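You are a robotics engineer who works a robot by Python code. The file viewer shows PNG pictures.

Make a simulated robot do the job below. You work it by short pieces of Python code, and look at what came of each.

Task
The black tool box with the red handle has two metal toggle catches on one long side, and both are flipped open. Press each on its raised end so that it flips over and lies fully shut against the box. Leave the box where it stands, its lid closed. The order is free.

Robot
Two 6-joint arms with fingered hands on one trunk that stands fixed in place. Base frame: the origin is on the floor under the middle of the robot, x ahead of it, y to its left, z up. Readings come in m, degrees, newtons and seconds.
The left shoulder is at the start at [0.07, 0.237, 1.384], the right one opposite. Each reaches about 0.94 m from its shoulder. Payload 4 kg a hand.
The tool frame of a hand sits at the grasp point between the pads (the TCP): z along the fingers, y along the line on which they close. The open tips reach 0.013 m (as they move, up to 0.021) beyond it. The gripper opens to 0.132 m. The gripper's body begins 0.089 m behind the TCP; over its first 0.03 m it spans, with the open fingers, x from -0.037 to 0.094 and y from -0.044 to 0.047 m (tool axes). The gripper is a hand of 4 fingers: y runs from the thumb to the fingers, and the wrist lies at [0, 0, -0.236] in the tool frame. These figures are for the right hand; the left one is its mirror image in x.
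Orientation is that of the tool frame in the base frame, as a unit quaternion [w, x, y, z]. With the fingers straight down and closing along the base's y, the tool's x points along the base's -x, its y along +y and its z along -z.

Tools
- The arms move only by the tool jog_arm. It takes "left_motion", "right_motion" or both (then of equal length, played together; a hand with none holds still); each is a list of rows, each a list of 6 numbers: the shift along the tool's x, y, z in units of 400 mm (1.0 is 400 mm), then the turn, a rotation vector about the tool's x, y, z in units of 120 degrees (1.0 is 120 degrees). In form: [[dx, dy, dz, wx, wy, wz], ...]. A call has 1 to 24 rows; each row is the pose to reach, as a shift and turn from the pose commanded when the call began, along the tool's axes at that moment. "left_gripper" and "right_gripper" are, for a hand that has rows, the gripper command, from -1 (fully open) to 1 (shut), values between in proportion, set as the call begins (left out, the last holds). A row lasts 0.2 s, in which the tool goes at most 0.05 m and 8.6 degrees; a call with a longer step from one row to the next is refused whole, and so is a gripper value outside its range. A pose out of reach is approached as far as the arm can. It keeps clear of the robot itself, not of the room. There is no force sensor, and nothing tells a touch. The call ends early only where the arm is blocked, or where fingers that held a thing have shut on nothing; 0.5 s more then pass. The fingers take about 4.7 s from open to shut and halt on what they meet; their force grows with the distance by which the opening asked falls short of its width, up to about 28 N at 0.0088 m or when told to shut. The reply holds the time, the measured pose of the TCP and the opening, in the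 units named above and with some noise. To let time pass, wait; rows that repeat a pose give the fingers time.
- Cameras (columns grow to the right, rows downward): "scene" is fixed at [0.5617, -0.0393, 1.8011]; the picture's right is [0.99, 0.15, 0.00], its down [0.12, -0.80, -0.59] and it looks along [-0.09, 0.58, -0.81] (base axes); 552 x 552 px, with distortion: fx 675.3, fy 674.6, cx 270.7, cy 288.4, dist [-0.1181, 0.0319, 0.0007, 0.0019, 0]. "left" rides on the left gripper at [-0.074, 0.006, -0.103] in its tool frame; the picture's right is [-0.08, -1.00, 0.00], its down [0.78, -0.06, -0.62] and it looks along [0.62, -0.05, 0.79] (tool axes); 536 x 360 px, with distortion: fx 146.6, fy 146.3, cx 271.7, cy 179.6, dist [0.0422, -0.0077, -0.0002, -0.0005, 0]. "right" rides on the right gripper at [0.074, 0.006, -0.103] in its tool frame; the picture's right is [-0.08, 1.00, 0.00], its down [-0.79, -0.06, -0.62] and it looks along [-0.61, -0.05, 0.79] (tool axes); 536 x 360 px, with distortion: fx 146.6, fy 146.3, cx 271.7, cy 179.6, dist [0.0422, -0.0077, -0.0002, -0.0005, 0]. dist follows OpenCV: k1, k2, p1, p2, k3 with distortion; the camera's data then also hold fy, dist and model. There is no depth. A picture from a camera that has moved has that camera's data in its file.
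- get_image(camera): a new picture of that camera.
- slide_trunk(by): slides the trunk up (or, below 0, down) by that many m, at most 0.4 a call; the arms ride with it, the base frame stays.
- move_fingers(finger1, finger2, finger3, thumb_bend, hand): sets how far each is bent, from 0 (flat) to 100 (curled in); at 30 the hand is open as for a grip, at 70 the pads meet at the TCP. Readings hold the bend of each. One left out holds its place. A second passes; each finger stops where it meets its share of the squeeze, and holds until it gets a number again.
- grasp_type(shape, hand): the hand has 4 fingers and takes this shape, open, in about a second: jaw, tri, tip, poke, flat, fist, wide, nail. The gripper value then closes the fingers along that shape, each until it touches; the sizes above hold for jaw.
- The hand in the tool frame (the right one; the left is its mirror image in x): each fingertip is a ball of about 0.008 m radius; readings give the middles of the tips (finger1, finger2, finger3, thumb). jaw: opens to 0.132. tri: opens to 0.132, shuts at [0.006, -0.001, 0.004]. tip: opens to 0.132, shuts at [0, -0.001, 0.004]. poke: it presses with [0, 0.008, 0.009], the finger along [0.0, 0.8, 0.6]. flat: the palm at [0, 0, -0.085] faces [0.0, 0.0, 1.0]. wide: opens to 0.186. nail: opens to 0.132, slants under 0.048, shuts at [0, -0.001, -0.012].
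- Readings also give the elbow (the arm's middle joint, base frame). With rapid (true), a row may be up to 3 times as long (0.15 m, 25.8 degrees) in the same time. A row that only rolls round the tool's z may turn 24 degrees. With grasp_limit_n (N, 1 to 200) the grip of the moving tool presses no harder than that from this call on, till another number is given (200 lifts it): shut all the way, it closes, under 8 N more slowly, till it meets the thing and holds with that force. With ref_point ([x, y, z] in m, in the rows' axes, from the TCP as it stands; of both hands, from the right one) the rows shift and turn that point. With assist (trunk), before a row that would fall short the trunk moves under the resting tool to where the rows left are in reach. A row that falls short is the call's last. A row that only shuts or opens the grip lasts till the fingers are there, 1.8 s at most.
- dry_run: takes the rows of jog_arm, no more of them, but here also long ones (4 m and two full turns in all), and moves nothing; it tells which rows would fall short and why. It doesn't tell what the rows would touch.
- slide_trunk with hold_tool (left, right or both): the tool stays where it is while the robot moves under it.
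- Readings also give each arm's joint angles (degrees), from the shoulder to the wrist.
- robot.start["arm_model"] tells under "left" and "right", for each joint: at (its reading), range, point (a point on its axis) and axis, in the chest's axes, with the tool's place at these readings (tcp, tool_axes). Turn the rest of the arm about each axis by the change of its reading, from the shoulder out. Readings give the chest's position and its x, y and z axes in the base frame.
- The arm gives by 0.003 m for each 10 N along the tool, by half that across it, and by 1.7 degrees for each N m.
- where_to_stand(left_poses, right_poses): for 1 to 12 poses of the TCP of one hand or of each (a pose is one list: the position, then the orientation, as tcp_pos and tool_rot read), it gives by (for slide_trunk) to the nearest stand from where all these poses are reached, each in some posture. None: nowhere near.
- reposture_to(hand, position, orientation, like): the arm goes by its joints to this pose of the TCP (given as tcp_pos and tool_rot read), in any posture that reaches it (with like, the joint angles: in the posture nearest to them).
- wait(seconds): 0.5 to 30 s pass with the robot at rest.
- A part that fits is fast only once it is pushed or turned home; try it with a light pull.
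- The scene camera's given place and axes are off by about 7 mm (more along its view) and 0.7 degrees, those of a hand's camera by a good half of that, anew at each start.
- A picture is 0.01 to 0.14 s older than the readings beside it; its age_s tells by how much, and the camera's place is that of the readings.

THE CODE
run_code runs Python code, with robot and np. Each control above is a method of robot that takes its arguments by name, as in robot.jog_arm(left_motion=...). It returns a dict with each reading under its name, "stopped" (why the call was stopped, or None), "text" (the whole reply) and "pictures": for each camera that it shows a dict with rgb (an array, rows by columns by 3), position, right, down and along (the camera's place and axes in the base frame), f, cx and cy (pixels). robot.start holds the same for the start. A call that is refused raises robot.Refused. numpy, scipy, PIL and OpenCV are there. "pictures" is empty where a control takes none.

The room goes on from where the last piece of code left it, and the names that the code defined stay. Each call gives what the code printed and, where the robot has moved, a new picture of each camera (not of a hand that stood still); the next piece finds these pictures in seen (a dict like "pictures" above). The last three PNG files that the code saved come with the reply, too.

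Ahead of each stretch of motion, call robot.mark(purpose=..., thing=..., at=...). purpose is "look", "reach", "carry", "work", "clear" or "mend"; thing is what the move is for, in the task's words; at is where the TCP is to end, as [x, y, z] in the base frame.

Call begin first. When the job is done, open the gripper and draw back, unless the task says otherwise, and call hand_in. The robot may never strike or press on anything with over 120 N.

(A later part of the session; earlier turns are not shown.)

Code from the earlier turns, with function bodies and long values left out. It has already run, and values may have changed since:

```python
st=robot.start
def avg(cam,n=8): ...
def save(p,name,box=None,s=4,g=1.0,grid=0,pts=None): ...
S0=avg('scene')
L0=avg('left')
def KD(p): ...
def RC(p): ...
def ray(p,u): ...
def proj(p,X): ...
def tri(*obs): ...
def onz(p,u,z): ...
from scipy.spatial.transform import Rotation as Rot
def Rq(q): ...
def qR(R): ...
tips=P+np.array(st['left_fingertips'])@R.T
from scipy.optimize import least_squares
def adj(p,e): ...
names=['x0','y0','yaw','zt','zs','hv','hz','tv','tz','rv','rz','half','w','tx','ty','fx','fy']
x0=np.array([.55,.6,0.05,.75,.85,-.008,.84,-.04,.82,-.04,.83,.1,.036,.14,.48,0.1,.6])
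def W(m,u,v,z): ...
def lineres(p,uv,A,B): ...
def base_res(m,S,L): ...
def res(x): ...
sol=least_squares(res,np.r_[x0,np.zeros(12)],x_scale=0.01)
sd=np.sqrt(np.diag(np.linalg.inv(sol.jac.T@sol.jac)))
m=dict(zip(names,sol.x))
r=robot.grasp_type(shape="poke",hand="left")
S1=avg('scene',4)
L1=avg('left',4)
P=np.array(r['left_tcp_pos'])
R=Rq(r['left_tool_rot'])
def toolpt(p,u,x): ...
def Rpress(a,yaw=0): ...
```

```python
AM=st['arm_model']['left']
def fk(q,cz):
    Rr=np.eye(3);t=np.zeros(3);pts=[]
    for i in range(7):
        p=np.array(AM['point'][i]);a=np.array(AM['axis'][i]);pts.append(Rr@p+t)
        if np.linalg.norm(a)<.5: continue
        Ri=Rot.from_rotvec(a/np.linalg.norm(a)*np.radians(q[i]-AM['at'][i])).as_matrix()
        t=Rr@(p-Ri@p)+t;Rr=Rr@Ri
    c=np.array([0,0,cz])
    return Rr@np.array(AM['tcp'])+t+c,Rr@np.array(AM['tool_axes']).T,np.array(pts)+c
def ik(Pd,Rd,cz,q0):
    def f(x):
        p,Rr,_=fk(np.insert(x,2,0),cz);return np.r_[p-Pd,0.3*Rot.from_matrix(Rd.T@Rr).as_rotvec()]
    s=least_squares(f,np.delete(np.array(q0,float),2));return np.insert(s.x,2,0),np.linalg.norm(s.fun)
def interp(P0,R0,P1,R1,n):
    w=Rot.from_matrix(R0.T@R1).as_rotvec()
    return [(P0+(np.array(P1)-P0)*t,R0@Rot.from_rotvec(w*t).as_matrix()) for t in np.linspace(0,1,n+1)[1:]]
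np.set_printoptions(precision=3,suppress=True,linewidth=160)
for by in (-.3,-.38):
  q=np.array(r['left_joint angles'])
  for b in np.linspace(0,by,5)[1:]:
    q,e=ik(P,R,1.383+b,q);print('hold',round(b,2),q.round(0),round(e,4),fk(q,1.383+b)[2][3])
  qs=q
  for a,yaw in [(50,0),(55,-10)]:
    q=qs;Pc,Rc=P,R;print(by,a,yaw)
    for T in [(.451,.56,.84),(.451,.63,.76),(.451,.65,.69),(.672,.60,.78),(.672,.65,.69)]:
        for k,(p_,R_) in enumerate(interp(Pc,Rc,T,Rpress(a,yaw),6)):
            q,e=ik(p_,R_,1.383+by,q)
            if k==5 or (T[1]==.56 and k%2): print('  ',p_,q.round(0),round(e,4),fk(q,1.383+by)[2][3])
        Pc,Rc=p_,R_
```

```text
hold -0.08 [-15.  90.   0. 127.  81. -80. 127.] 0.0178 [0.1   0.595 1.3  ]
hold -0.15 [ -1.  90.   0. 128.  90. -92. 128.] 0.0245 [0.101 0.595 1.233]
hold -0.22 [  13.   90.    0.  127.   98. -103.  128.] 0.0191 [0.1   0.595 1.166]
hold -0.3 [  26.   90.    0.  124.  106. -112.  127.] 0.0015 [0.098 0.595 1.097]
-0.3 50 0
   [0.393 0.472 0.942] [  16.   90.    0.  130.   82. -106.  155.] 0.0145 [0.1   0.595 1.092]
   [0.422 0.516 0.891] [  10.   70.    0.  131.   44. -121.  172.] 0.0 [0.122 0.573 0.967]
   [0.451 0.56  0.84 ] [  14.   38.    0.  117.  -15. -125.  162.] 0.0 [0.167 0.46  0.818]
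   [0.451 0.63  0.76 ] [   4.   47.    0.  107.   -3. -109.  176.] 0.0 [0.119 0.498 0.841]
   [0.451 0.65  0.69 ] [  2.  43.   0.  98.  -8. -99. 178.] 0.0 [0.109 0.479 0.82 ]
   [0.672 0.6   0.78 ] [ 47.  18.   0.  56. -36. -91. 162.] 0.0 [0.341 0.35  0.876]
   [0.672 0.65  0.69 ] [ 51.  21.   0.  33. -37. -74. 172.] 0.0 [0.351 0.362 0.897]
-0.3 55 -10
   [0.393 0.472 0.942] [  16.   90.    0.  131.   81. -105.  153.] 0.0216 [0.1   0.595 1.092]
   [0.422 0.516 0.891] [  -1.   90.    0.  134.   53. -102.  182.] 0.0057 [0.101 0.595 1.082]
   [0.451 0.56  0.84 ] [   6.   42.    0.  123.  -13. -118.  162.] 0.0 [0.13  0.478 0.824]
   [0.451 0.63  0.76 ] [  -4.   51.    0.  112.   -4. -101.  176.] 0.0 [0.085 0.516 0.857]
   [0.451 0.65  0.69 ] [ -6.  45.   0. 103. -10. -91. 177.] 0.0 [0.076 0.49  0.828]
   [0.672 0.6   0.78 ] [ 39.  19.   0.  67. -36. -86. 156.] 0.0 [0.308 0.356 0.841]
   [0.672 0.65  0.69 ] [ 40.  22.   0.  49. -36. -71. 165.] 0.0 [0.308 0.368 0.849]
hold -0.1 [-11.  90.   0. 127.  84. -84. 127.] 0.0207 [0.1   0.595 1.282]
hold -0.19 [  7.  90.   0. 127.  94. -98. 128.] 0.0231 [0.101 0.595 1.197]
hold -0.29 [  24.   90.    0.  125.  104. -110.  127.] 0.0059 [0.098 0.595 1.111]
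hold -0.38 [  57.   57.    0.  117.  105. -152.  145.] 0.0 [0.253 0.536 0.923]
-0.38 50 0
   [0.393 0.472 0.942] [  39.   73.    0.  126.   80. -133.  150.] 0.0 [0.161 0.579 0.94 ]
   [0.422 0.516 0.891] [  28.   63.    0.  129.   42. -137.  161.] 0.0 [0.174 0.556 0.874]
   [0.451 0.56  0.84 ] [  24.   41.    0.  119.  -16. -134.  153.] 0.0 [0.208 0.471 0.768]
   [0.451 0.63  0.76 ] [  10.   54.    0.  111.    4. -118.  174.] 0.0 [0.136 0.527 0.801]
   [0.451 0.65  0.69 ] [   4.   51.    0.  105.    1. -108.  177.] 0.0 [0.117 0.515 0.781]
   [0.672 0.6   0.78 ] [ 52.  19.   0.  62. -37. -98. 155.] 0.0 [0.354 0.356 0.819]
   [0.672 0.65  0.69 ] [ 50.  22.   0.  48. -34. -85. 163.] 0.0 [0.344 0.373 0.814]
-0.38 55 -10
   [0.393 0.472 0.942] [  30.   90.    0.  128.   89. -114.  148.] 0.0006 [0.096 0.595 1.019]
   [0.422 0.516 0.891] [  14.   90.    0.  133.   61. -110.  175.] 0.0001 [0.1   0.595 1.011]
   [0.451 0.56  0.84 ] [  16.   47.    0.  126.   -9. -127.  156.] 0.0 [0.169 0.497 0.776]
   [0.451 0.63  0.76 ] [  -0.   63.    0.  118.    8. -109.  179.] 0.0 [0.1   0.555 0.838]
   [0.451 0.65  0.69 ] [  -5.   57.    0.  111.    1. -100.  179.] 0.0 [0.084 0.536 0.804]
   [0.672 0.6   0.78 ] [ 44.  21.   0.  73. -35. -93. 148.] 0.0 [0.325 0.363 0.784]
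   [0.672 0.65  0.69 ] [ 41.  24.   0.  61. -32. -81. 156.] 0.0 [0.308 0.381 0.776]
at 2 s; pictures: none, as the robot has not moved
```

```python
SP=[((0,-.012,-.009),.011),((0,-.031,-.038),.013),((0,-.034,-.09),.013)]
for x in (-.023,0,.023): SP+=[((x,.009,-.031),.008),((x,.030,-.027),.011),((x,.056,-.045),.013),((x,.035,-.09),.014)]
SP+=[((-.078,.006,-.108),.021),((0,0,-.125),.05),((.05,0,-.15),.025),((0,0,-.236),.045)]
SC=np.array([s[0] for s in SP]);SR=np.array([s[1] for s in SP]);TIP=np.array([0.0003,.0015,.0028])
def clear(T,Rr,yb=.665,ztop=.83,zt=.65):
    C=T+(SC-TIP)@Rr.T
    dy=yb-C[:,1];dz=C[:,2]-ztop
    db=np.where((dy>0)&(dz>0),np.hypot(dy,dz),np.maximum(dy,dz))-SR
    return db,C[:,2]-zt-SR
def Rgen(a,yaw,roll): return Rpress(a,yaw)@Rot.from_euler('z',roll,degrees=True).as_matrix()
lo,hi=np.array(AM['range']).T
out=[]
for a in (40,50,60,70):
  for yaw in (-45,-30,-15,0,15):
    for roll in (0,15,30,45,60,90,135,180,210):
        Rr=Rgen(a,yaw,roll);db,dt=clear(np.array([.45,.648,.712]),Rr)
        if db[1:].min()<.008 or dt.min()<.015: continue
        for by in (-.25,-.32):
            q=np.array([4,47,0,107,-3,-109,176-roll]);mg=[];es=[]
            for T in [(.451,.62,.78),(.451,.65,.71),(.672,.62,.78),(.672,.65,.70)]:
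                q,e=ik(np.array(T),Rr,1.383+by,q);mg.append(np.delete(np.minimum(q-lo,hi-q),2));es.append(e)
            if max(es)<.001 and np.min(mg)>0: print(a,yaw,roll,by,'clear',db[0].round(3),db[1:].min().round(3),dt.min().round(3),'marg',np.min(mg,0).round(0),'thumb',Rr@[0,.8,.6],'turn',np.degrees(Rot.from_matrix(R.T@Rr).magnitude()).round(0))
```

```text
8.  33. 143.  21. 112.] thumb [ 0.69  -0.103 -0.717] turn 138.0
40 -15 210 -0.32 clear 0.005 0.01 0.052 marg [ 56.  50.  29. 128.  21. 108.] thumb [ 0.69  -0.103 -0.717] turn 138.0
40 0 210 -0.25 clear 0.009 0.018 0.052 marg [ 68.  45.   8. 133.   8. 125.] thumb [ 0.693  0.079 -0.717] turn 124.0
40 0 210 -0.32 clear 0.009 0.018 0.052 marg [ 69.  46.  35. 140.   1. 120.] thumb [ 0.693  0.079 -0.717] turn 124.0
50 -30 180 -0.25 clear 0.007 0.015 0.052 marg [ 39.  50.  27. 148.  38. 135.] thumb [ 0.923 -0.002 -0.386] turn 126.0
50 -30 210 -0.25 clear 0.004 0.008 0.043 marg [ 39.  50.  27. 148.  38. 105.] thumb [ 0.701 -0.171 -0.692] turn 153.0
50 -15 180 -0.25 clear 0.011 0.021 0.052 marg [ 57.  46.  32. 135.  19. 146.] thumb [ 0.892  0.237 -0.386] turn 113.0
50 -15 180 -0.32 clear 0.011 0.021 0.052 marg [ 56.  48.  26. 139.  14. 140.] thumb [ 0.892  0.237 -0.386] turn 113.0
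50 -15 210 -0.25 clear 0.008 0.017 0.043 marg [ 57.  46.  32. 135.  19. 116.] thumb [ 0.722  0.016 -0.692] turn 139.0
50 -15 210 -0.32 clear 0.008 0.017 0.043 marg [ 56.  48.  26. 139.  14. 110.] thumb [ 0.722  0.016 -0.692] turn 139.0
50 0 15 -0.32 clear 0.017 0.01 0.056 marg [ 69.  43.  34. 129.   0.  10.] thumb [-0.773  0.593 -0.227] turn 88.0
50 0 180 -0.32 clear 0.015 0.014 0.052 marg [ 69.  43.  34. 129.   0. 152.] thumb [ 0.8    0.46  -0.386] turn 100.0
50 0 210 -0.32 clear 0.011 0.025 0.043 marg [ 69.  43.  34. 129.   0. 122.] thumb [ 0.693  0.203 -0.692] turn 126.0
60 -30 135 -0.25 clear 0.014 0.015 0.048 marg [ 42.  48.  27. 134.  35. 121.] thumb [0.891 0.412 0.19 ] turn 93.0
60 -30 180 -0.25 clear 0.008 0.018 0.029 marg [ 42.  48.  27. 134.  35. 141.] thumb [ 0.953  0.05  -0.3  ] turn 129.0
60 -30 210 -0.25 clear 0.006 0.014 0.032 marg [ 42.  48.  27. 134.  35. 111.] thumb [ 0.76  -0.07  -0.646] turn 154.0
60 -15 15 -0.25 clear 0.021 0.011 0.053 marg [ 57.  43.  32. 121.  21.  10.] thumb [-0.585  0.802 -0.121] turn 83.0
60 -15 15 -0.32 clear 0.021 0.011 0.053 marg [ 56.  45.  25. 127.  13.   9.] thumb [-0.585  0.802 -0.121] turn 83.0
60 -15 30 -0.25 clear 0.022 0.011 0.051 marg [ 57.  43.  32. 121.  21.  25.] thumb [-0.483  0.874  0.046] turn 74.0
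60 -15 30 -0.32 clear 0.022 0.011 0.051 marg [ 56.  45.  25. 127.  13.  24.] thumb [-0.483  0.874  0.046] turn 74.0
60 -15 45 -0.25 clear 0.023 0.012 0.049 marg [ 57.  43.  32. 121.  21.  40.] thumb [-0.339  0.922  0.19 ] turn 67.0
60 -15 45 -0.32 clear 0.023 0.012 0.049 marg [ 56.  45.  25. 127.  13.  39.] thumb [-0.339  0.922  0.19 ] turn 67.0
60 -15 60 -0.25 clear 0.023 0.014 0.045 marg [ 57.  43.  32. 121.  21.  55.] thumb [-0.162  0.94   0.3  ] turn 62.0
60 -15 60 -0.32 clear 0.023 0.014 0.045 marg [ 56.  45.  25. 127.  13.  54.] thumb [-0.162  0.94   0.3  ] turn 62.0
60 -15 90 -0.25 clear 0.022 0.011 0.041 marg [ 57.  43.  32. 121.  21.  85.] thumb [0.238 0.888 0.393] turn 62.0
60 -15 90 -0.32 clear 0.022 0.011 0.041 marg [ 56.  45.  25. 127.  13.  84.] thumb [0.238 0.888 0.393] turn 62.0
60 -15 135 -0.25 clear 0.018 0.015 0.048 marg [ 57.  43.  32. 121.  21. 130.] thumb [0.754 0.629 0.19 ] turn 83.0
60 -15 135 -0.32 clear 0.018 0.015 0.048 marg [ 56.  45.  25. 127.  13. 129.] thumb [0.754 0.629 0.19 ] turn 83.0
60 -15 180 -0.25 clear 0.013 0.027 0.029 marg [ 57.  43.  32. 121.  21. 151.] thumb [ 0.907  0.295 -0.3  ] turn 116.0
60 -15 180 -0.32 clear 0.013 0.027 0.029 marg [ 56.  45.  26. 127.  13. 144.] thumb [ 0.907  0.295 -0.3  ] turn 116.0
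60 -15 210 -0.25 clear 0.01 0.023 0.032 marg [ 57.  43.  32. 121.  21. 121.] thumb [ 0.752  0.129 -0.646] turn 141.0
60 -15 210 -0.32 clear 0.01 0.023 0.032 marg [ 56.  45.  26. 127.  13. 114.] thumb [ 0.752  0.129 -0.646] turn 141.0
60 0 15 -0.32 clear 0.018 0.017 0.053 marg [ 68.  41.  34. 117.   3.  12.] thumb [-0.773  0.623 -0.121] turn 93.0
60 0 30 -0.32 clear 0.019 0.015 0.051 marg [ 68.  41.  34. 117.   3.  27.] thumb [-0.693  0.72   0.046] turn 83.0
60 0 45 -0.32 clear 0.021 0.013 0.049 marg [ 68.  41.  34. 117.   3.  42.] thumb [-0.566  0.802  0.19 ] turn 74.0
60 0 60 -0.32 clear 0.022 0.014 0.045 marg [ 68.  41.  34. 117.   3.  57.] thumb [-0.4    0.866  0.3  ] turn 67.0
60 0 90 -0.32 clear 0.023 0.018 0.041 marg [ 68.  41.  34. 117.   3.  87.] thumb [-0.     0.92   0.393] turn 60.0
60 0 135 -0.32 clear 0.021 0.014 0.048 marg [ 68.  41.  34. 117.   3. 132.] thumb [0.566 0.802 0.19 ] turn 74.0
60 0 180 -0.32 clear 0.016 0.02 0.029 marg [ 68.  41.  34. 117.   3. 156.] thumb [ 0.8   0.52 -0.3 ] turn 105.0
60 0 210 -0.32 clear 0.013 0.029 0.032 marg [ 68.  41.  34. 117.   3. 126.] thumb [ 0.693  0.32  -0.646] turn 129.0
70 -45 135 -0.25 clear 0.01 0.019 0.03 marg [ 23.  52.  27. 129.  46.  99.] thumb [0.935 0.135 0.326] turn 109.0
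70 -30 15 -0.25 clear 0.023 0.009 0.044 marg [ 44.  46.  29. 116.  37.   3.] thumb [-0.352  0.936 -0.011] turn 82.0
70 -30 30 -0.25 clear 0.023 0.011 0.048 marg [ 44.  46.  29. 116.  37.  18.] thumb [-0.25   0.953  0.171] turn 75.0
70 -30 30 -0.32 clear 0.023 0.011 0.048 marg [ 38.  49.  21. 126.  27.   6.] thumb [-0.25   0.953  0.171] turn 75.0
70 -30 45 -0.25 clear 0.023 0.009 0.042 marg [ 44.  46.  29. 116.  37.  33.] thumb [-0.111  0.939  0.326] turn 71.0
70 -30 45 -0.32 clear 0.023 0.009 0.042 marg [ 38.  49.  21. 126.  27.  21.] thumb [-0.111  0.939  0.326] turn 71.0
70 -30 60 -0.25 clear 0.023 0.009 0.037 marg [ 44.  46.  29. 116.  37.  48.] thumb [0.054 0.893 0.446] turn 70.0
70 -30 60 -0.32 clear 0.023 0.009 0.037 marg [ 38.  49.  21. 126.  27.  36.] thumb [0.054 0.893 0.446] turn 70.0
70 -30 90 -0.25 clear 0.02 0.01 0.032 marg [ 44.  46.  29. 116.  37.  78.] thumb [0.419 0.725 0.547] turn 76.0
70 -30 90 -0.32 clear 0.02 0.01 0.032 marg [ 38.  49.  21. 126.  27.  66.] thumb [0.419 0.725 0.547] turn 76.0
70 -30 135 -0.25 clear 0.014 0.022 0.03 marg [ 44.  46.  29. 116.  37. 123.] thumb [0.869 0.373 0.326] turn 99.0
70 -30 135 -0.32 clear 0.014 0.022 0.03 marg [ 38.  49.  21. 126.  27. 111.] thumb [0.869 0.373 0.326] turn 99.0
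70 -15 15 -0.25 clear 0.021 0.018 0.044 marg [ 57.  41.  35. 105.  26.   5.] thumb [-0.582  0.813 -0.011] turn 90.0
70 -15 15 -0.32 clear 0.021 0.018 0.044 marg [ 56.  43.  27. 114.  17.  10.] thumb [-0.582  0.813 -0.011] turn 90.0
70 -15 30 -0.25 clear 0.022 0.018 0.048 marg [ 57.  41.  35. 105.  26.  20.] thumb [-0.488  0.856  0.171] turn 82.0
70 -15 30 -0.32 clear 0.022 0.018 0.048 marg [ 56.  43.  27. 114.  17.  25.] thumb [-0.488  0.856  0.171] turn 82.0
70 -15 45 -0.25 clear 0.022 0.02 0.042 marg [ 57.  41.  35. 105.  26.  35.] thumb [-0.35   0.878  0.326] turn 75.0
70 -15 45 -0.32 clear 0.022 0.02 0.042 marg [ 56.  43.  27. 114.  17.  40.] thumb [-0.35   0.878  0.326] turn 75.0
70 -15 60 -0.25 clear 0.022 0.02 0.037 marg [ 57.  41.  35. 105.  26.  50.] thumb [-0.179  0.877  0.446] turn 71.0
70 -15 60 -0.32 clear 0.022 0.02 0.037 marg [ 56.  43.  27. 114.  17.  55.] thumb [-0.179  0.877  0.446] turn 71.0
70 -15 90 -0.25 clear 0.021 0.018 0.032 marg [ 57.  41.  35. 105.  26.  80.] thumb [0.217 0.809 0.547] turn 71.0
70 -15 90 -0.32 clear 0.021 0.018 0.032 marg [ 56.  43.  27. 114.  17.  85.] thumb [0.217 0.809 0.547] turn 71.0
70 -15 135 -0.25 clear 0.018 0.022 0.03 marg [ 57.  41.  35. 105.  26. 125.] thumb [0.742 0.585 0.326] turn 90.0
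70 -15 135 -0.32 clear 0.018 0.022 0.03 marg [ 56.  43.  27. 114.  17. 130.] thumb [0.742 0.585 0.326] turn 90.0
70 0 15 -0.32 clear 0.018 0.024 0.044 marg [ 68.  39.  28. 103.   9.   3.] thumb [-0.773  0.635 -0.011] turn 99.0
70 0 30 -0.32 clear 0.019 0.022 0.048 marg [ 68.  39.  28. 103.   9.  18.] thumb [-0.693  0.701  0.171] turn 90.0
70 0 45 -0.32 clear 0.02 0.021 0.042 marg [ 68.  39.  28. 103.   9.  33.] thumb [-0.566  0.757  0.326] turn 82.0
70 0 60 -0.32 clear 0.021 0.022 0.037 marg [ 68.  39.  28. 103.   9.  48.] thumb [-0.4    0.801  0.446] turn 76.0
70 0 90 -0.32 clear 0.022 0.024 0.032 marg [ 68.  39.  28. 103.   9.  78.] thumb [-0.     0.837  0.547] turn 70.0
70 0 135 -0.32 clear 0.02 0.022 0.03 marg [ 68.  39.  28. 103.   9. 123.] thumb [0.566 0.757 0.326] turn 82.0
at 2 s; pictures: none, as the robot has not moved
```

```python
RP=Rgen(50,-15,180)
for by in (-.2,-.23,-.25):
    q=np.array([4,47,0,107,-3,-109,-4]);print(by)
    for T in [(.44,.56,.78),(.451,.63,.78),(.451,.65,.70),(.672,.62,.78),(.672,.665,.69)]:
        q,e=ik(np.array(T),RP,1.383+by,q);print('  ',T,q.round(0),round(e,4))
def ease(n):
    v=np.minimum(np.minimum(np.arange(1,n+1),np.arange(n,0,-1)),3.);return np.cumsum(v)/v.sum()
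def rows_of(P0,R0,poses):
    return [list(map(float,np.r_[R0.T@(np.array(p)-P0)/.4,np.degrees(Rot.from_matrix(R0.T@Rr).as_rotvec())/120])) for p,Rr in poses]
def line(P0,R0,P1,R1,n):
    w=Rot.from_matrix(R0.T@R1).as_rotvec()
    return [(P0+(np.array(P1)-P0)*t,R0@Rot.from_rotvec(w*t).as_matrix()) for t in ease(n)]
path=line(P,R,(.44,.55,1.015),RP,17)
q=np.array(r['left_joint angles'])
for p_,R_ in path:
    q,e=ik(p_,R_,1.383,q);print(p_,q.round(0),round(e,4),fk(q,1.383)[2][3])
print(robot.dry_run(left_motion=rows_of(P,R,path))['text'])
```

```text
-0.2
   (0.44, 0.56, 0.78) [ -8.  36.   0. 114. -14. -96.  -9.] 0.0
   (0.451, 0.63, 0.78) [ -9.  48.   0. 106.  -3. -89.  -4.] 0.0
   (0.451, 0.65, 0.7) [ -7.  40.   0.  93. -10. -77.  -5.] 0.0
   (0.672, 0.62, 0.78) [ 36.  21.   0.  57. -28. -73. -22.] 0.0
   (0.672, 0.665, 0.69) [ 47.  22.   0.  21. -38. -50.  -8.] 0.0
-0.23
   (0.44, 0.56, 0.78) [  -8.   40.    0.  117.  -10. -100.   -9.] 0.0
   (0.451, 0.63, 0.78) [ -9.  52.   0. 109.   2. -92.  -2.] 0.0
   (0.451, 0.65, 0.7) [ -8.  44.   0.  97.  -7. -81.  -4.] 0.0
   (0.672, 0.62, 0.78) [ 36.  22.   0.  62. -27. -77. -24.] 0.0
   (0.672, 0.665, 0.69) [ 42.  23.   0.  36. -32. -58. -15.] 0.0
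-0.25
   (0.44, 0.56, 0.78) [  -7.   42.    0.  119.   -8. -103.   -8.] 0.0
   (0.451, 0.63, 0.78) [ -9.  56.   0. 111.   5. -94.  -1.] 0.0
   (0.451, 0.65, 0.7) [ -9.  46.   0. 100.  -4. -83.  -4.] 0.0
   (0.672, 0.62, 0.78) [ 37.  23.   0.  64. -26. -80. -26.] 0.0
   (0.672, 0.665, 0.69) [ 40.  24.   0.  42. -29. -62. -18.] 0.0
[0.366 0.431 0.994] [-19.  76.   0. 123.  68. -83. 121.] 0.0 [0.071 0.585 1.292]
[0.37  0.436 0.995] [-14.  68.   0. 122.  63. -93. 113.] 0.0 [0.068 0.569 1.246]
[0.375 0.444 0.996] [  -8.   60.    0.  121.   56. -104.  103.] 0.0 [0.074 0.547 1.202]
[0.38  0.452 0.997] [  -5.   54.    0.  120.   48. -112.   93.] 0.0 [0.084 0.527 1.171]
[0.385 0.461 0.999] [  -2.   49.    0.  119.   41. -117.   82.] 0.0 [0.093 0.508 1.149]
[0.39  0.469 1.   ] [  -0.   45.    0.  118.   33. -121.   71.] 0.0 [0.101 0.492 1.132]
[0.395 0.477 1.002] [   1.   42.    0.  117.   25. -123.   60.] 0.0 [0.106 0.477 1.119]
[0.4   0.485 1.003] [   2.   40.    0.  117.   17. -124.   49.] 0.0 [0.11  0.465 1.108]
[0.405 0.493 1.005] [   2.   38.    0.  117.   10. -123.   39.] 0.0 [0.111 0.455 1.1  ]
[0.41  0.501 1.006] [   2.   36.    0.  116.    4. -122.   29.] 0.0 [0.11  0.447 1.094]
[0.415 0.509 1.008] [   1.   35.    0.  117.   -1. -120.   21.] 0.0 [0.107 0.442 1.09 ]
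[0.42  0.517 1.009] [   0.   34.    0.  117.   -5. -117.   13.] 0.0 [0.102 0.439 1.088]
[0.425 0.526 1.011] [  -1.   34.    0.  117.   -8. -114.    6.] 0.0 [0.095 0.439 1.087]
[0.43  0.534 1.012] [  -3.   35.    0.  117.  -10. -110.   -0.] 0.0 [0.087 0.443 1.089]
[0.435 0.542 1.014] [  -5.   36.    0.  118.  -12. -106.   -6.] 0.0 [0.077 0.449 1.093]
[0.438 0.547 1.015] [  -6.   37.    0.  118.  -12. -103.   -9.] 0.0 [0.071 0.454 1.097]
[0.44  0.55  1.015] [  -7.   38.    0.  118.  -12. -102.  -10.] 0.0 [0.067 0.458 1.1  ]
left hand would fall short: row 6, 7, 8, 9, 10, 11, 12, 13, 14, 15, 16, 17 (row 6: joint 5 at its end (1 is at the shoulder); short by 0.01 m and 8.0 degrees; another posture of the arm reaches the last pose; with assist the robot looks for a place from which the rows are in reach)
left fingertips at the last pose, as now bent (base frame): [[0.438, 0.51, 1.019], [0.447, 0.526, 1.034], [0.446, 0.54, 1.053], [0.442, 0.552, 1.014]]
at 2 s; pictures: scene
```

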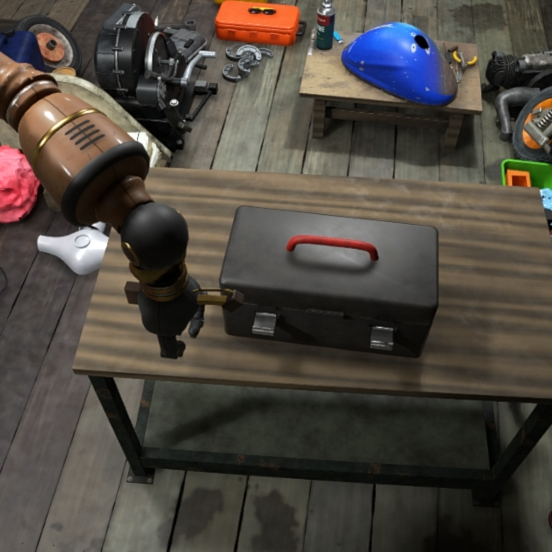

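```python
T1=np.array([.44,.565,1.01])
q0=np.array(r['left_joint angles']);q1,e=ik(T1,RP,1.383,q)
path=[]
for t in ease(18):
    p_,R_,_=fk(q0+(q1-q0)*t,1.383);path.append((p_,R_))
pp=[(P,R)]+path
for (a,Ra),(b,Rb) in zip(pp,pp[1:]): print(b,np.linalg.norm(b-a).round(3),np.degrees(Rot.from_matrix(Ra.T@Rb).magnitude()).round(1))
print(robot.dry_run(left_motion=rows_of(P,R,path))['text'])
Sa=adj(S0,sol.x[len(names):][:6]);o,d=ray(Sa,(330,296));print('top',o+d*(.672-o[1])/d[1])
```

```text
[0.367 0.432 0.992] 0.005 3.1
[0.374 0.44  0.99 ] 0.011 5.9
[0.384 0.452 0.987] 0.016 8.7
[0.393 0.464 0.986] 0.015 8.5
[0.402 0.476 0.984] 0.015 8.3
[0.41  0.487 0.984] 0.014 8.1
[0.418 0.498 0.984] 0.013 7.9
[0.425 0.508 0.985] 0.012 7.7
[0.43  0.518 0.986] 0.011 7.6
[0.435 0.527 0.988] 0.01 7.4
[0.439 0.535 0.99 ] 0.009 7.3
[0.441 0.543 0.993] 0.008 7.1
[0.443 0.55  0.996] 0.007 7.0
[0.444 0.555 0.999] 0.006 6.9
[0.443 0.56  1.003] 0.006 6.9
[0.442 0.563 1.006] 0.005 6.8
[0.441 0.564 1.009] 0.003 4.5
[0.44  0.565 1.01 ] 0.002 2.3
every row is in reach
left fingertips at the last pose, as now bent (base frame): [[0.438, 0.525, 1.014], [0.447, 0.541, 1.029], [0.446, 0.555, 1.048], [0.442, 0.567, 1.009]]
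top [0.568 0.672 0.816]
at 2 s; pictures: scene
```

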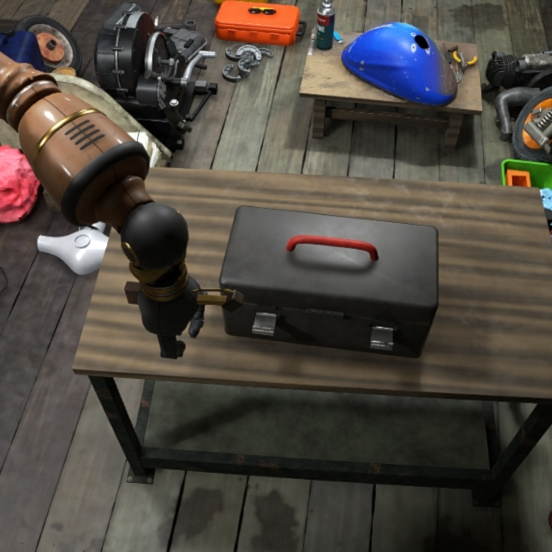

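```python
path=[fk(q0+(q1-q0)*t,1.383)[:2] for t in ease(19)]
robot.mark(purpose="reach",thing="near toggle catch of the tool box",at=[0.44,0.565,0.78])
r=robot.jog_arm(left_motion=rows_of(P,R,path));print(r['text'])
S2=avg('scene',4);L2=avg('left',4);r2=r
save(L2,'b.png',None,2,0.6,20)
```

```text
t: 5.8
left_tcp_pos: [0.4402, 0.5652, 1.011]
left_tool_rot: [-0.259, 0.72, 0.55, 0.335]
left_opening: 0.0003
left_shape: poke
left_bend: [81.0, 80.0, 80.0, 34.0]
left_fingertips: [[-0.023, 0.0109, -0.0336], [-0.0006, 0.0107, -0.0325], [0.0231, 0.0115, -0.0333], [0.0002, -0.0004, 0.0045]]
left_joint angles: [-7.8, 41.2, 0.0, 116.8, -9.1, -100.1, -8.1]
left_elbow: [0.0674, 0.4723, 1.1137]
right_tcp_pos: [0.5787, -0.2374, 0.8335]
right_tool_rot: [0.001, 0.0, 1.0, 0.0]
right_opening: 0.1319
right_shape: jaw
right_bend: [30.0, 30.0, 30.0, 30.0]
right_fingertips: [[0.0231, 0.0736, 0.0049], [0.0008, 0.0732, 0.0047], [-0.023, 0.0738, 0.0049], [-0.0004, -0.0749, 0.0039]]
right_joint angles: [22.4, 0.0, 0.0, 73.7, 0.0, -96.1, -90.0]
right_elbow: [0.235, -0.2369, 1.0631]
left joints allow a turn about the tool's z of: [160.0, -180.0]
trunk travel left (down, up): [-0.867, 0.073]
chest position: [0.0002, 0.0007, 1.3833]
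chest axes: [[1.0, 0.0001, -0.0004], [-0.0001, 1.0, 0.0], [0.0004, 0.0, 1.0]]
at 6 s; pictures: scene, left, b.png
```

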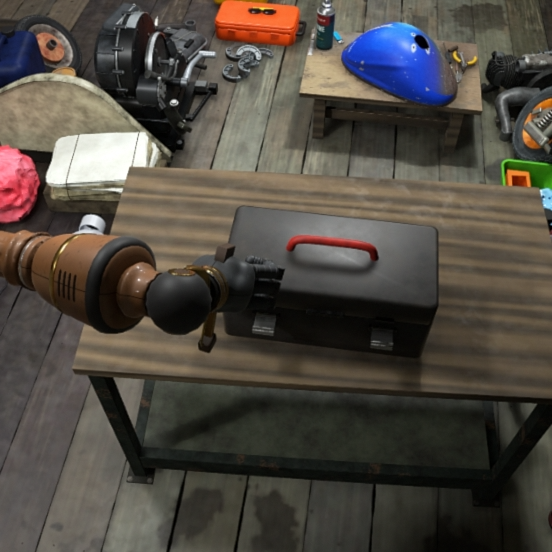

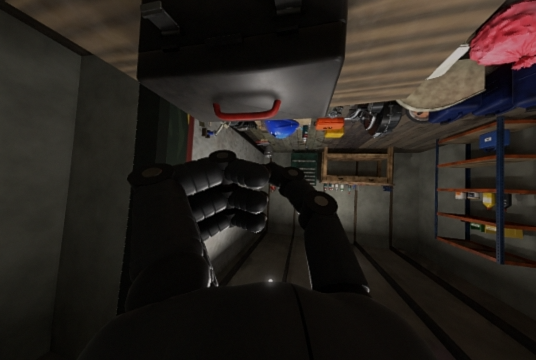

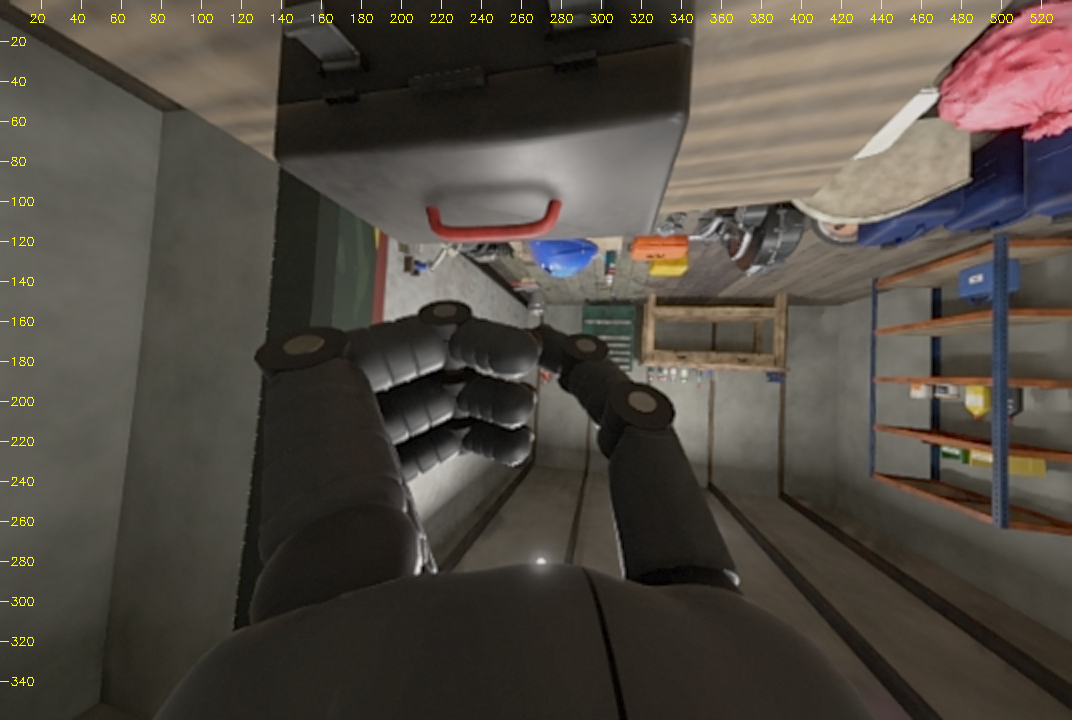

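```python
def mpts(m):
    h,w=m['half'],m['w']/2
    X=[W(m,u,m[a+'v'],m[a+'z']) for a in 'htr' for u in [-h-w,-h+w,h-w,h+w]]
    X+=[W(m,u,0,m[z]) for z in('zs','zt') for u in np.linspace(-.18,.18,7)]
    return np.array(X)
save(L2,'b.png',(125,0,355,100),5,0.5,10,np.clip(proj(L2,mpts(m)),-999,999))
```

```text
at 6 s; pictures: b.png
```

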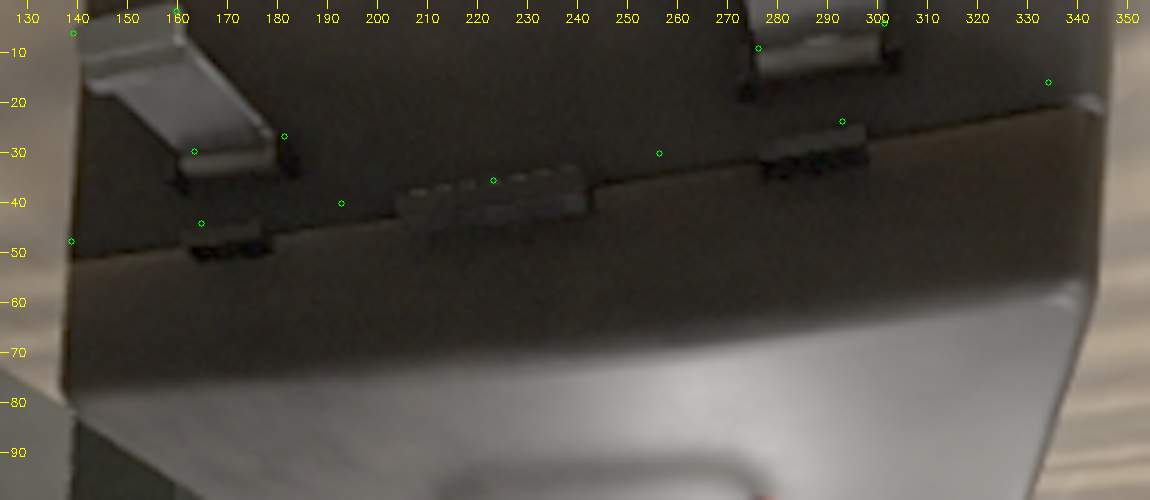

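```python
robot.mark(purpose="reach",thing="near toggle catch of the tool box",at=[0.44,0.565,0.785])
r=robot.slide_trunk(by=-0.225);print(r['text'])
S3=avg('scene',4);L3=avg('left',8);r3=r
save(L3,'b.png',(90,70,380,220),4,0.5,10)
```

```text
t: 9.0
left_tcp_pos: [0.4402, 0.5663, 0.7876]
left_tool_rot: [-0.259, 0.719, 0.552, 0.335]
left_opening: 0.0003
left_shape: poke
left_bend: [81.0, 80.0, 80.0, 34.0]
left_fingertips: [[-0.023, 0.0109, -0.0336], [-0.0006, 0.0107, -0.0325], [0.0231, 0.0115, -0.0333], [0.0002, -0.0004, 0.0045]]
left_joint angles: [-7.8, 41.4, 0.0, 116.8, -9.0, -100.1, -7.9]
left_elbow: [0.0631, 0.4728, 0.8929]
right_tcp_pos: [0.5782, -0.238, 0.6097]
right_tool_rot: [0.001, 0.0, 1.0, 0.0]
right_opening: 0.1319
right_shape: jaw
right_bend: [30.0, 30.0, 30.0, 30.0]
right_fingertips: [[0.0231, 0.0736, 0.0049], [0.0008, 0.0732, 0.0047], [-0.023, 0.0738, 0.0049], [-0.0004, -0.0749, 0.0039]]
right_joint angles: [22.4, 0.0, 0.0, 73.9, 0.0, -96.3, -90.0]
right_elbow: [0.2342, -0.2355, 0.8434]
trunk travel left (down, up): [-0.642, 0.298]
chest position: [0.0006, 0.0012, 1.1599]
chest axes: [[1.0, 0.0001, -0.0001], [-0.0001, 1.0, 0.0], [0.0001, 0.0, 1.0]]
at 9 s; pictures: scene, right, left, b.png
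```

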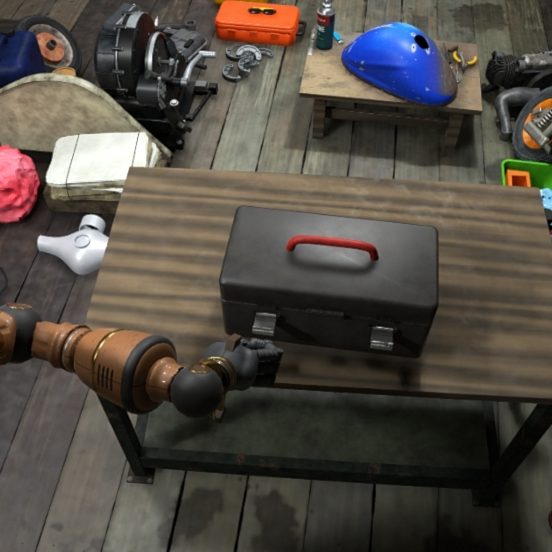

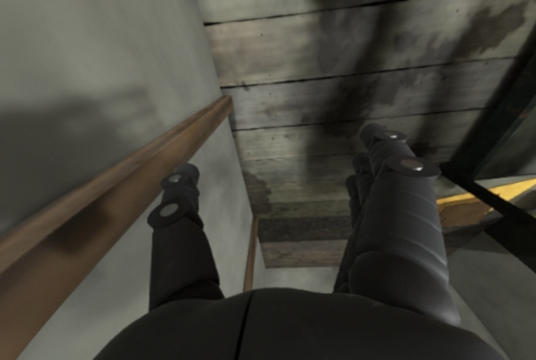

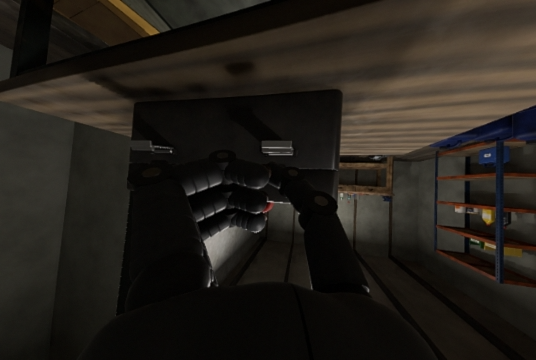

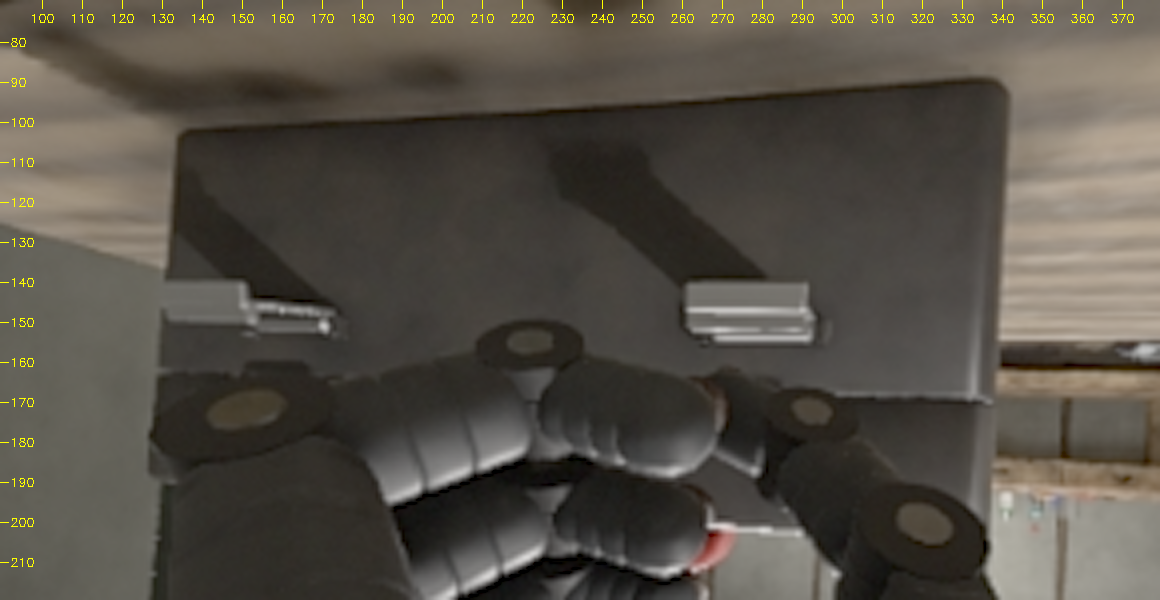

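```python
save(L3,'a.png',(250,130,310,175),16,0.5,5)
save(L3,'b.png',(122,128,186,172),16,0.5,5)
save(L2,'c.png',(130,0,194,56),16,0.5,5)
print(L3['position'],L3['along'])
```

```text
[0.412 0.441 0.797] [ 0.212  0.977 -0.035]
at 9 s; pictures: a.png, b.png, c.png
```

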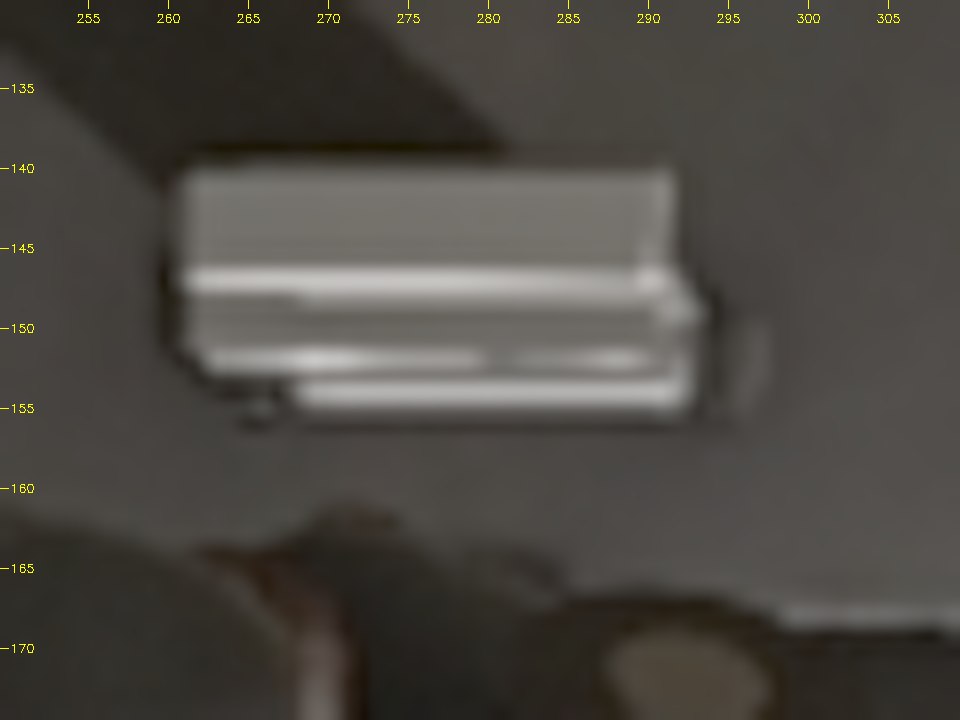

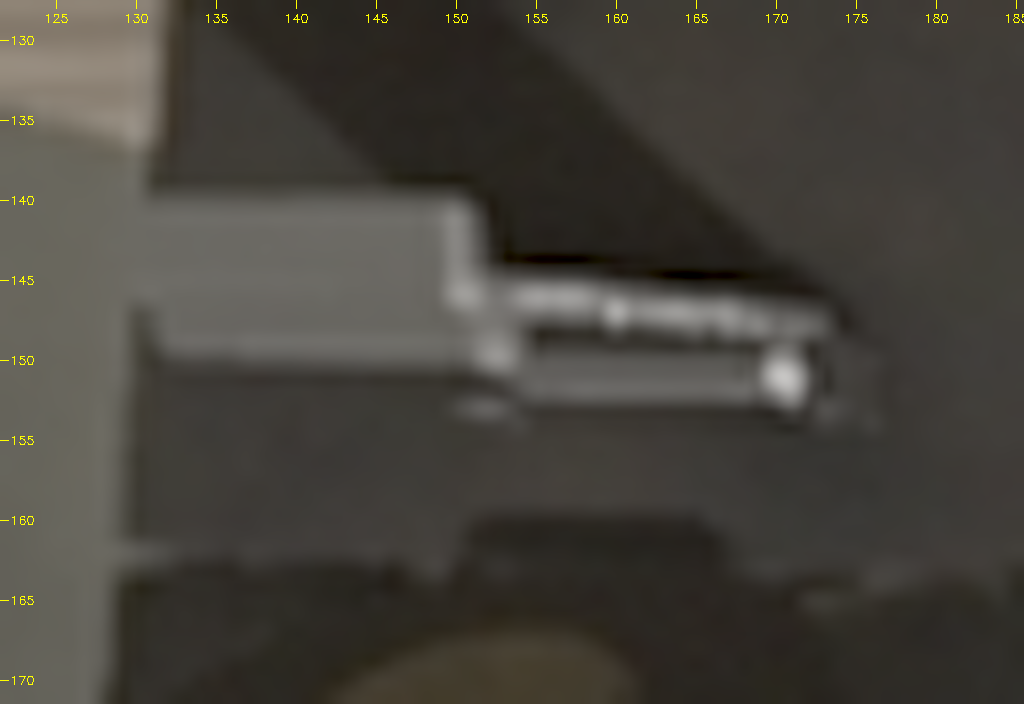

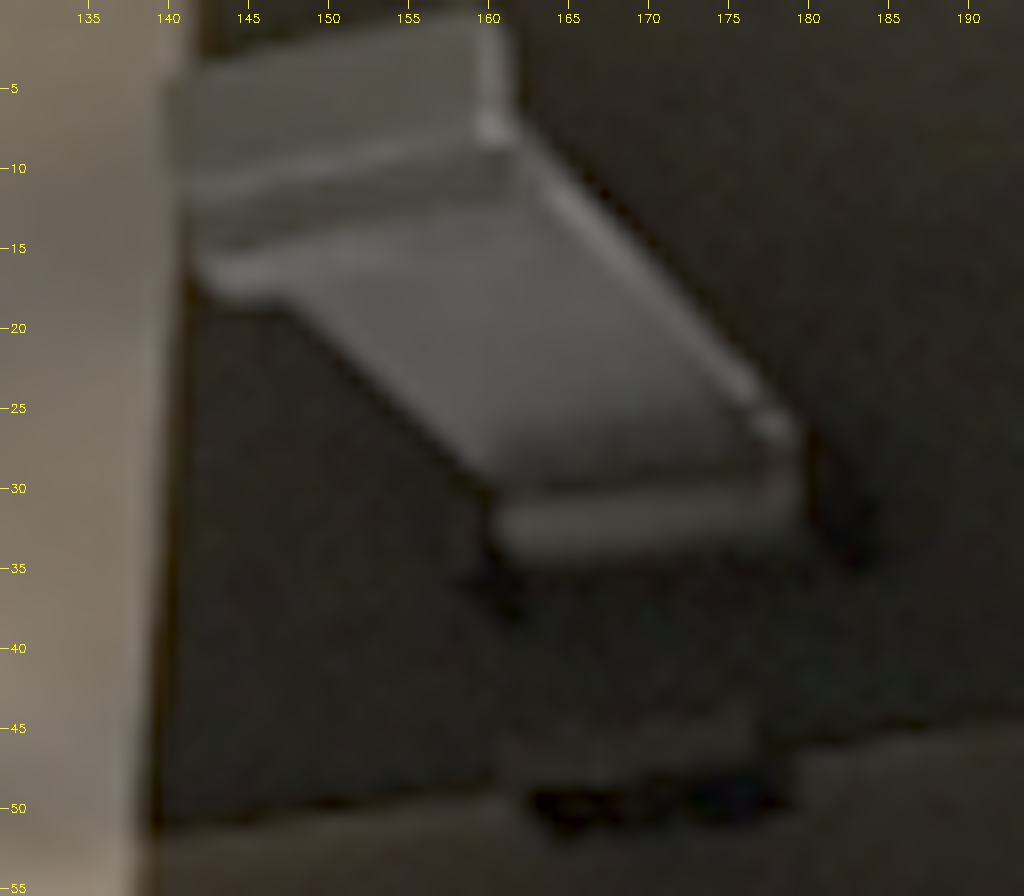

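```python
def res2(x):
    m=dict(zip(names,x));e=x[len(names):]
    S,La,Lb,Lc=adj(S0,e[:6]),adj(L0,e[6:]),adj(L2,e[6:]),adj(L3,e[6:])
    r=base_res(m,S,La)
    def pt(p,X,uv,s=0.7): r.extend((proj(p,X)[0]-uv)/s)
    h,w=m['half'],m['w']/2;us=[-h-w,-h+w,h-w,h+w]
    for a,ob,oc in [('h',[(301,9.5),(275.8,13.3),(179.5,30.7),(160.5,32.7)],[(292.5,153),(267.8,153),(171.5,151),(153.3,151)]),
                    ('t',[None,None,None,(139.5,4.3)],[(291.3,140),(261,140),(150.5,139.5),(130,139.5)]),
                    ('r',[None,None,(160.7,7.7),(140.5,11.5)],[(291.3,147),(261,147),(151,146),(130,146)])]:
        for u,b,c in zip(us,ob,oc):
            X=W(m,u,m[a+'v'],m[a+'z'])
            if b: pt(Lb,X,b)
            if c: pt(Lc,X,c)
    for z,sa,la in [(m['zs'],[(142,51),(190,45),(260,34),(330,21.5)],[(140,162.3),(180,164),(305,168),(330,169)]),(m['zt'],[],[(145,101.5),(240,95.5),(330,89)])]:
        A,B=W(m,-.2,0,z),W(m,.2,0,z)
        for a in sa: r.extend(lineres(Lb,a,A,B))
        for a in la: r.extend(lineres(Lc,a,A,B))
    r.extend(e/np.array([.005,.005,.008,.008,.008,.008,.003,.003,.003,.005,.005,.005]))
    return np.array(r)
np.set_printoptions(precision=4,suppress=True,linewidth=160)
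sol=least_squares(res2,sol.x,x_scale=0.01)
sd=np.sqrt(np.diag(np.linalg.inv(sol.jac.T@sol.jac)))
for n,v,s in zip(names,sol.x,sd):print(n,round(v,4),round(s,4))
E=sol.x[len(names):];print(E,sol.cost);print(np.round(sol.fun,1))
m=dict(zip(names,sol.x))
Sa,La,Lb,Lc=adj(S0,E[:6]),adj(L0,E[6:]),adj(L2,E[6:]),adj(L3,E[6:])
print('bead far +x',tri((Lb,(142,16.7)),(Lc,(131.5,149.7)),(Sa,(392.8,343.3))))
print('bead near -x',tri((La,(158.3,56)),(Lc,(291,152)),(Sa,(252,326))))
print('keeper far lower -x',tri((Lb,(176.3,43.5)),(Lc,(165.5,159.7))))
print('keeper far lower +x',tri((Lb,(160.5,45.5)),(Lc,(151,160))))
def ony(p,u,y):
    o,d=ray(p,u); return o+d*(y-o[1])/d[1]
print('keeper top at wall',ony(Lb,(170,51),m['y0']),ony(Lb,(288,34),m['y0']))
save(L2,'c.png',(260,0,324,50),16,0.5,5)
```

```text
x0 0.5612 0.0012
y0 0.672 0.0014
yaw 0.0001 0.0045
zt 0.6459 0.0027
zs 0.7659 0.0023
hv -0.0054 0.0012
hz 0.7444 0.0022
tv -0.0446 0.0012
tz 0.7354 0.0022
rv -0.0422 0.0012
rz 0.745 0.0022
half 0.1101 0.0004
w 0.0399 0.0004
tx 0.0838 0.0035
ty 0.5475 0.0036
fx 0.0749 0.0063
fy 0.5509 0.0062
[ 0.0019  0.0001  0.0006  0.0054  0.0016  0.0003 -0.0009 -0.0014 -0.0006  0.0033  0.0024 -0.0019] 18.039140001070134
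[-0.6  0.   1.6  1.2  0.4  0.7  1.1 -1.  -0.2  0.6 -0.   1.   0.5 -0.6 -0.7 -0.4 -0.4 -0.6 -1.2 -0.2  0.7 -0.7 -0.5 -0.6  0.3 -0.3 -0.   0.1 -0.4 -0.1 -0.6
  0.3  0.7 -0.2 -0.4 -0.2  0.3  0.6 -0.1  0.2 -0.   0.5  0.3 -0.6 -0.7 -0.4 -0.1  0.2 -0.2 -0.2 -0.1 -0.3  0.4 -0.4  0.1 -0.1  0.3  0.2  0.3  0.9  0.   0.2
 -0.1 -0.8  0.4  0.5 -0.3  1.  -0.1  0.   0.1  0.5  0.7  0.4  1.3  1.8  0.5 -0.1 -0.3 -0.7  0.4 -0.4 -0.5 -0.  -0.7 -0.7 -1.  -0.2 -0.7  0.5  0.5  0.4 -0.5
 -0.9  0.3 -0.  -0.5 -0.4  0.7 -0.5 -0.1 -0.3 -0.2 -0.1 -0.1 -0.3 -0.  -0.2  0.1  0.7  0.4  0.4  0.   0.1  0.7  0.2  0.  -0.3 -0.5 -0.2  0.7  0.5 -0.4]
bead far +x (array([0.6912, 0.6322, 0.751 ]), [0.0006358304475065274, 0.000510539024206494, 0.00015027078968448998])
bead near -x (array([0.4313, 0.633 , 0.7502]), [0.0008878132197299241, 0.0004113061363398782, 0.0005949273400249785])
keeper far lower -x (array([0.665 , 0.671 , 0.7599]), [0.002354083006637461, 0.0023540830066374617])
keeper far lower +x (array([0.6979, 0.6702, 0.7613]), [0.0011325239052002326, 0.0011325239052001495])
keeper top at wall [0.6758 0.672  0.7736] [0.45   0.672  0.7741]
at 9 s; pictures: c.png
```

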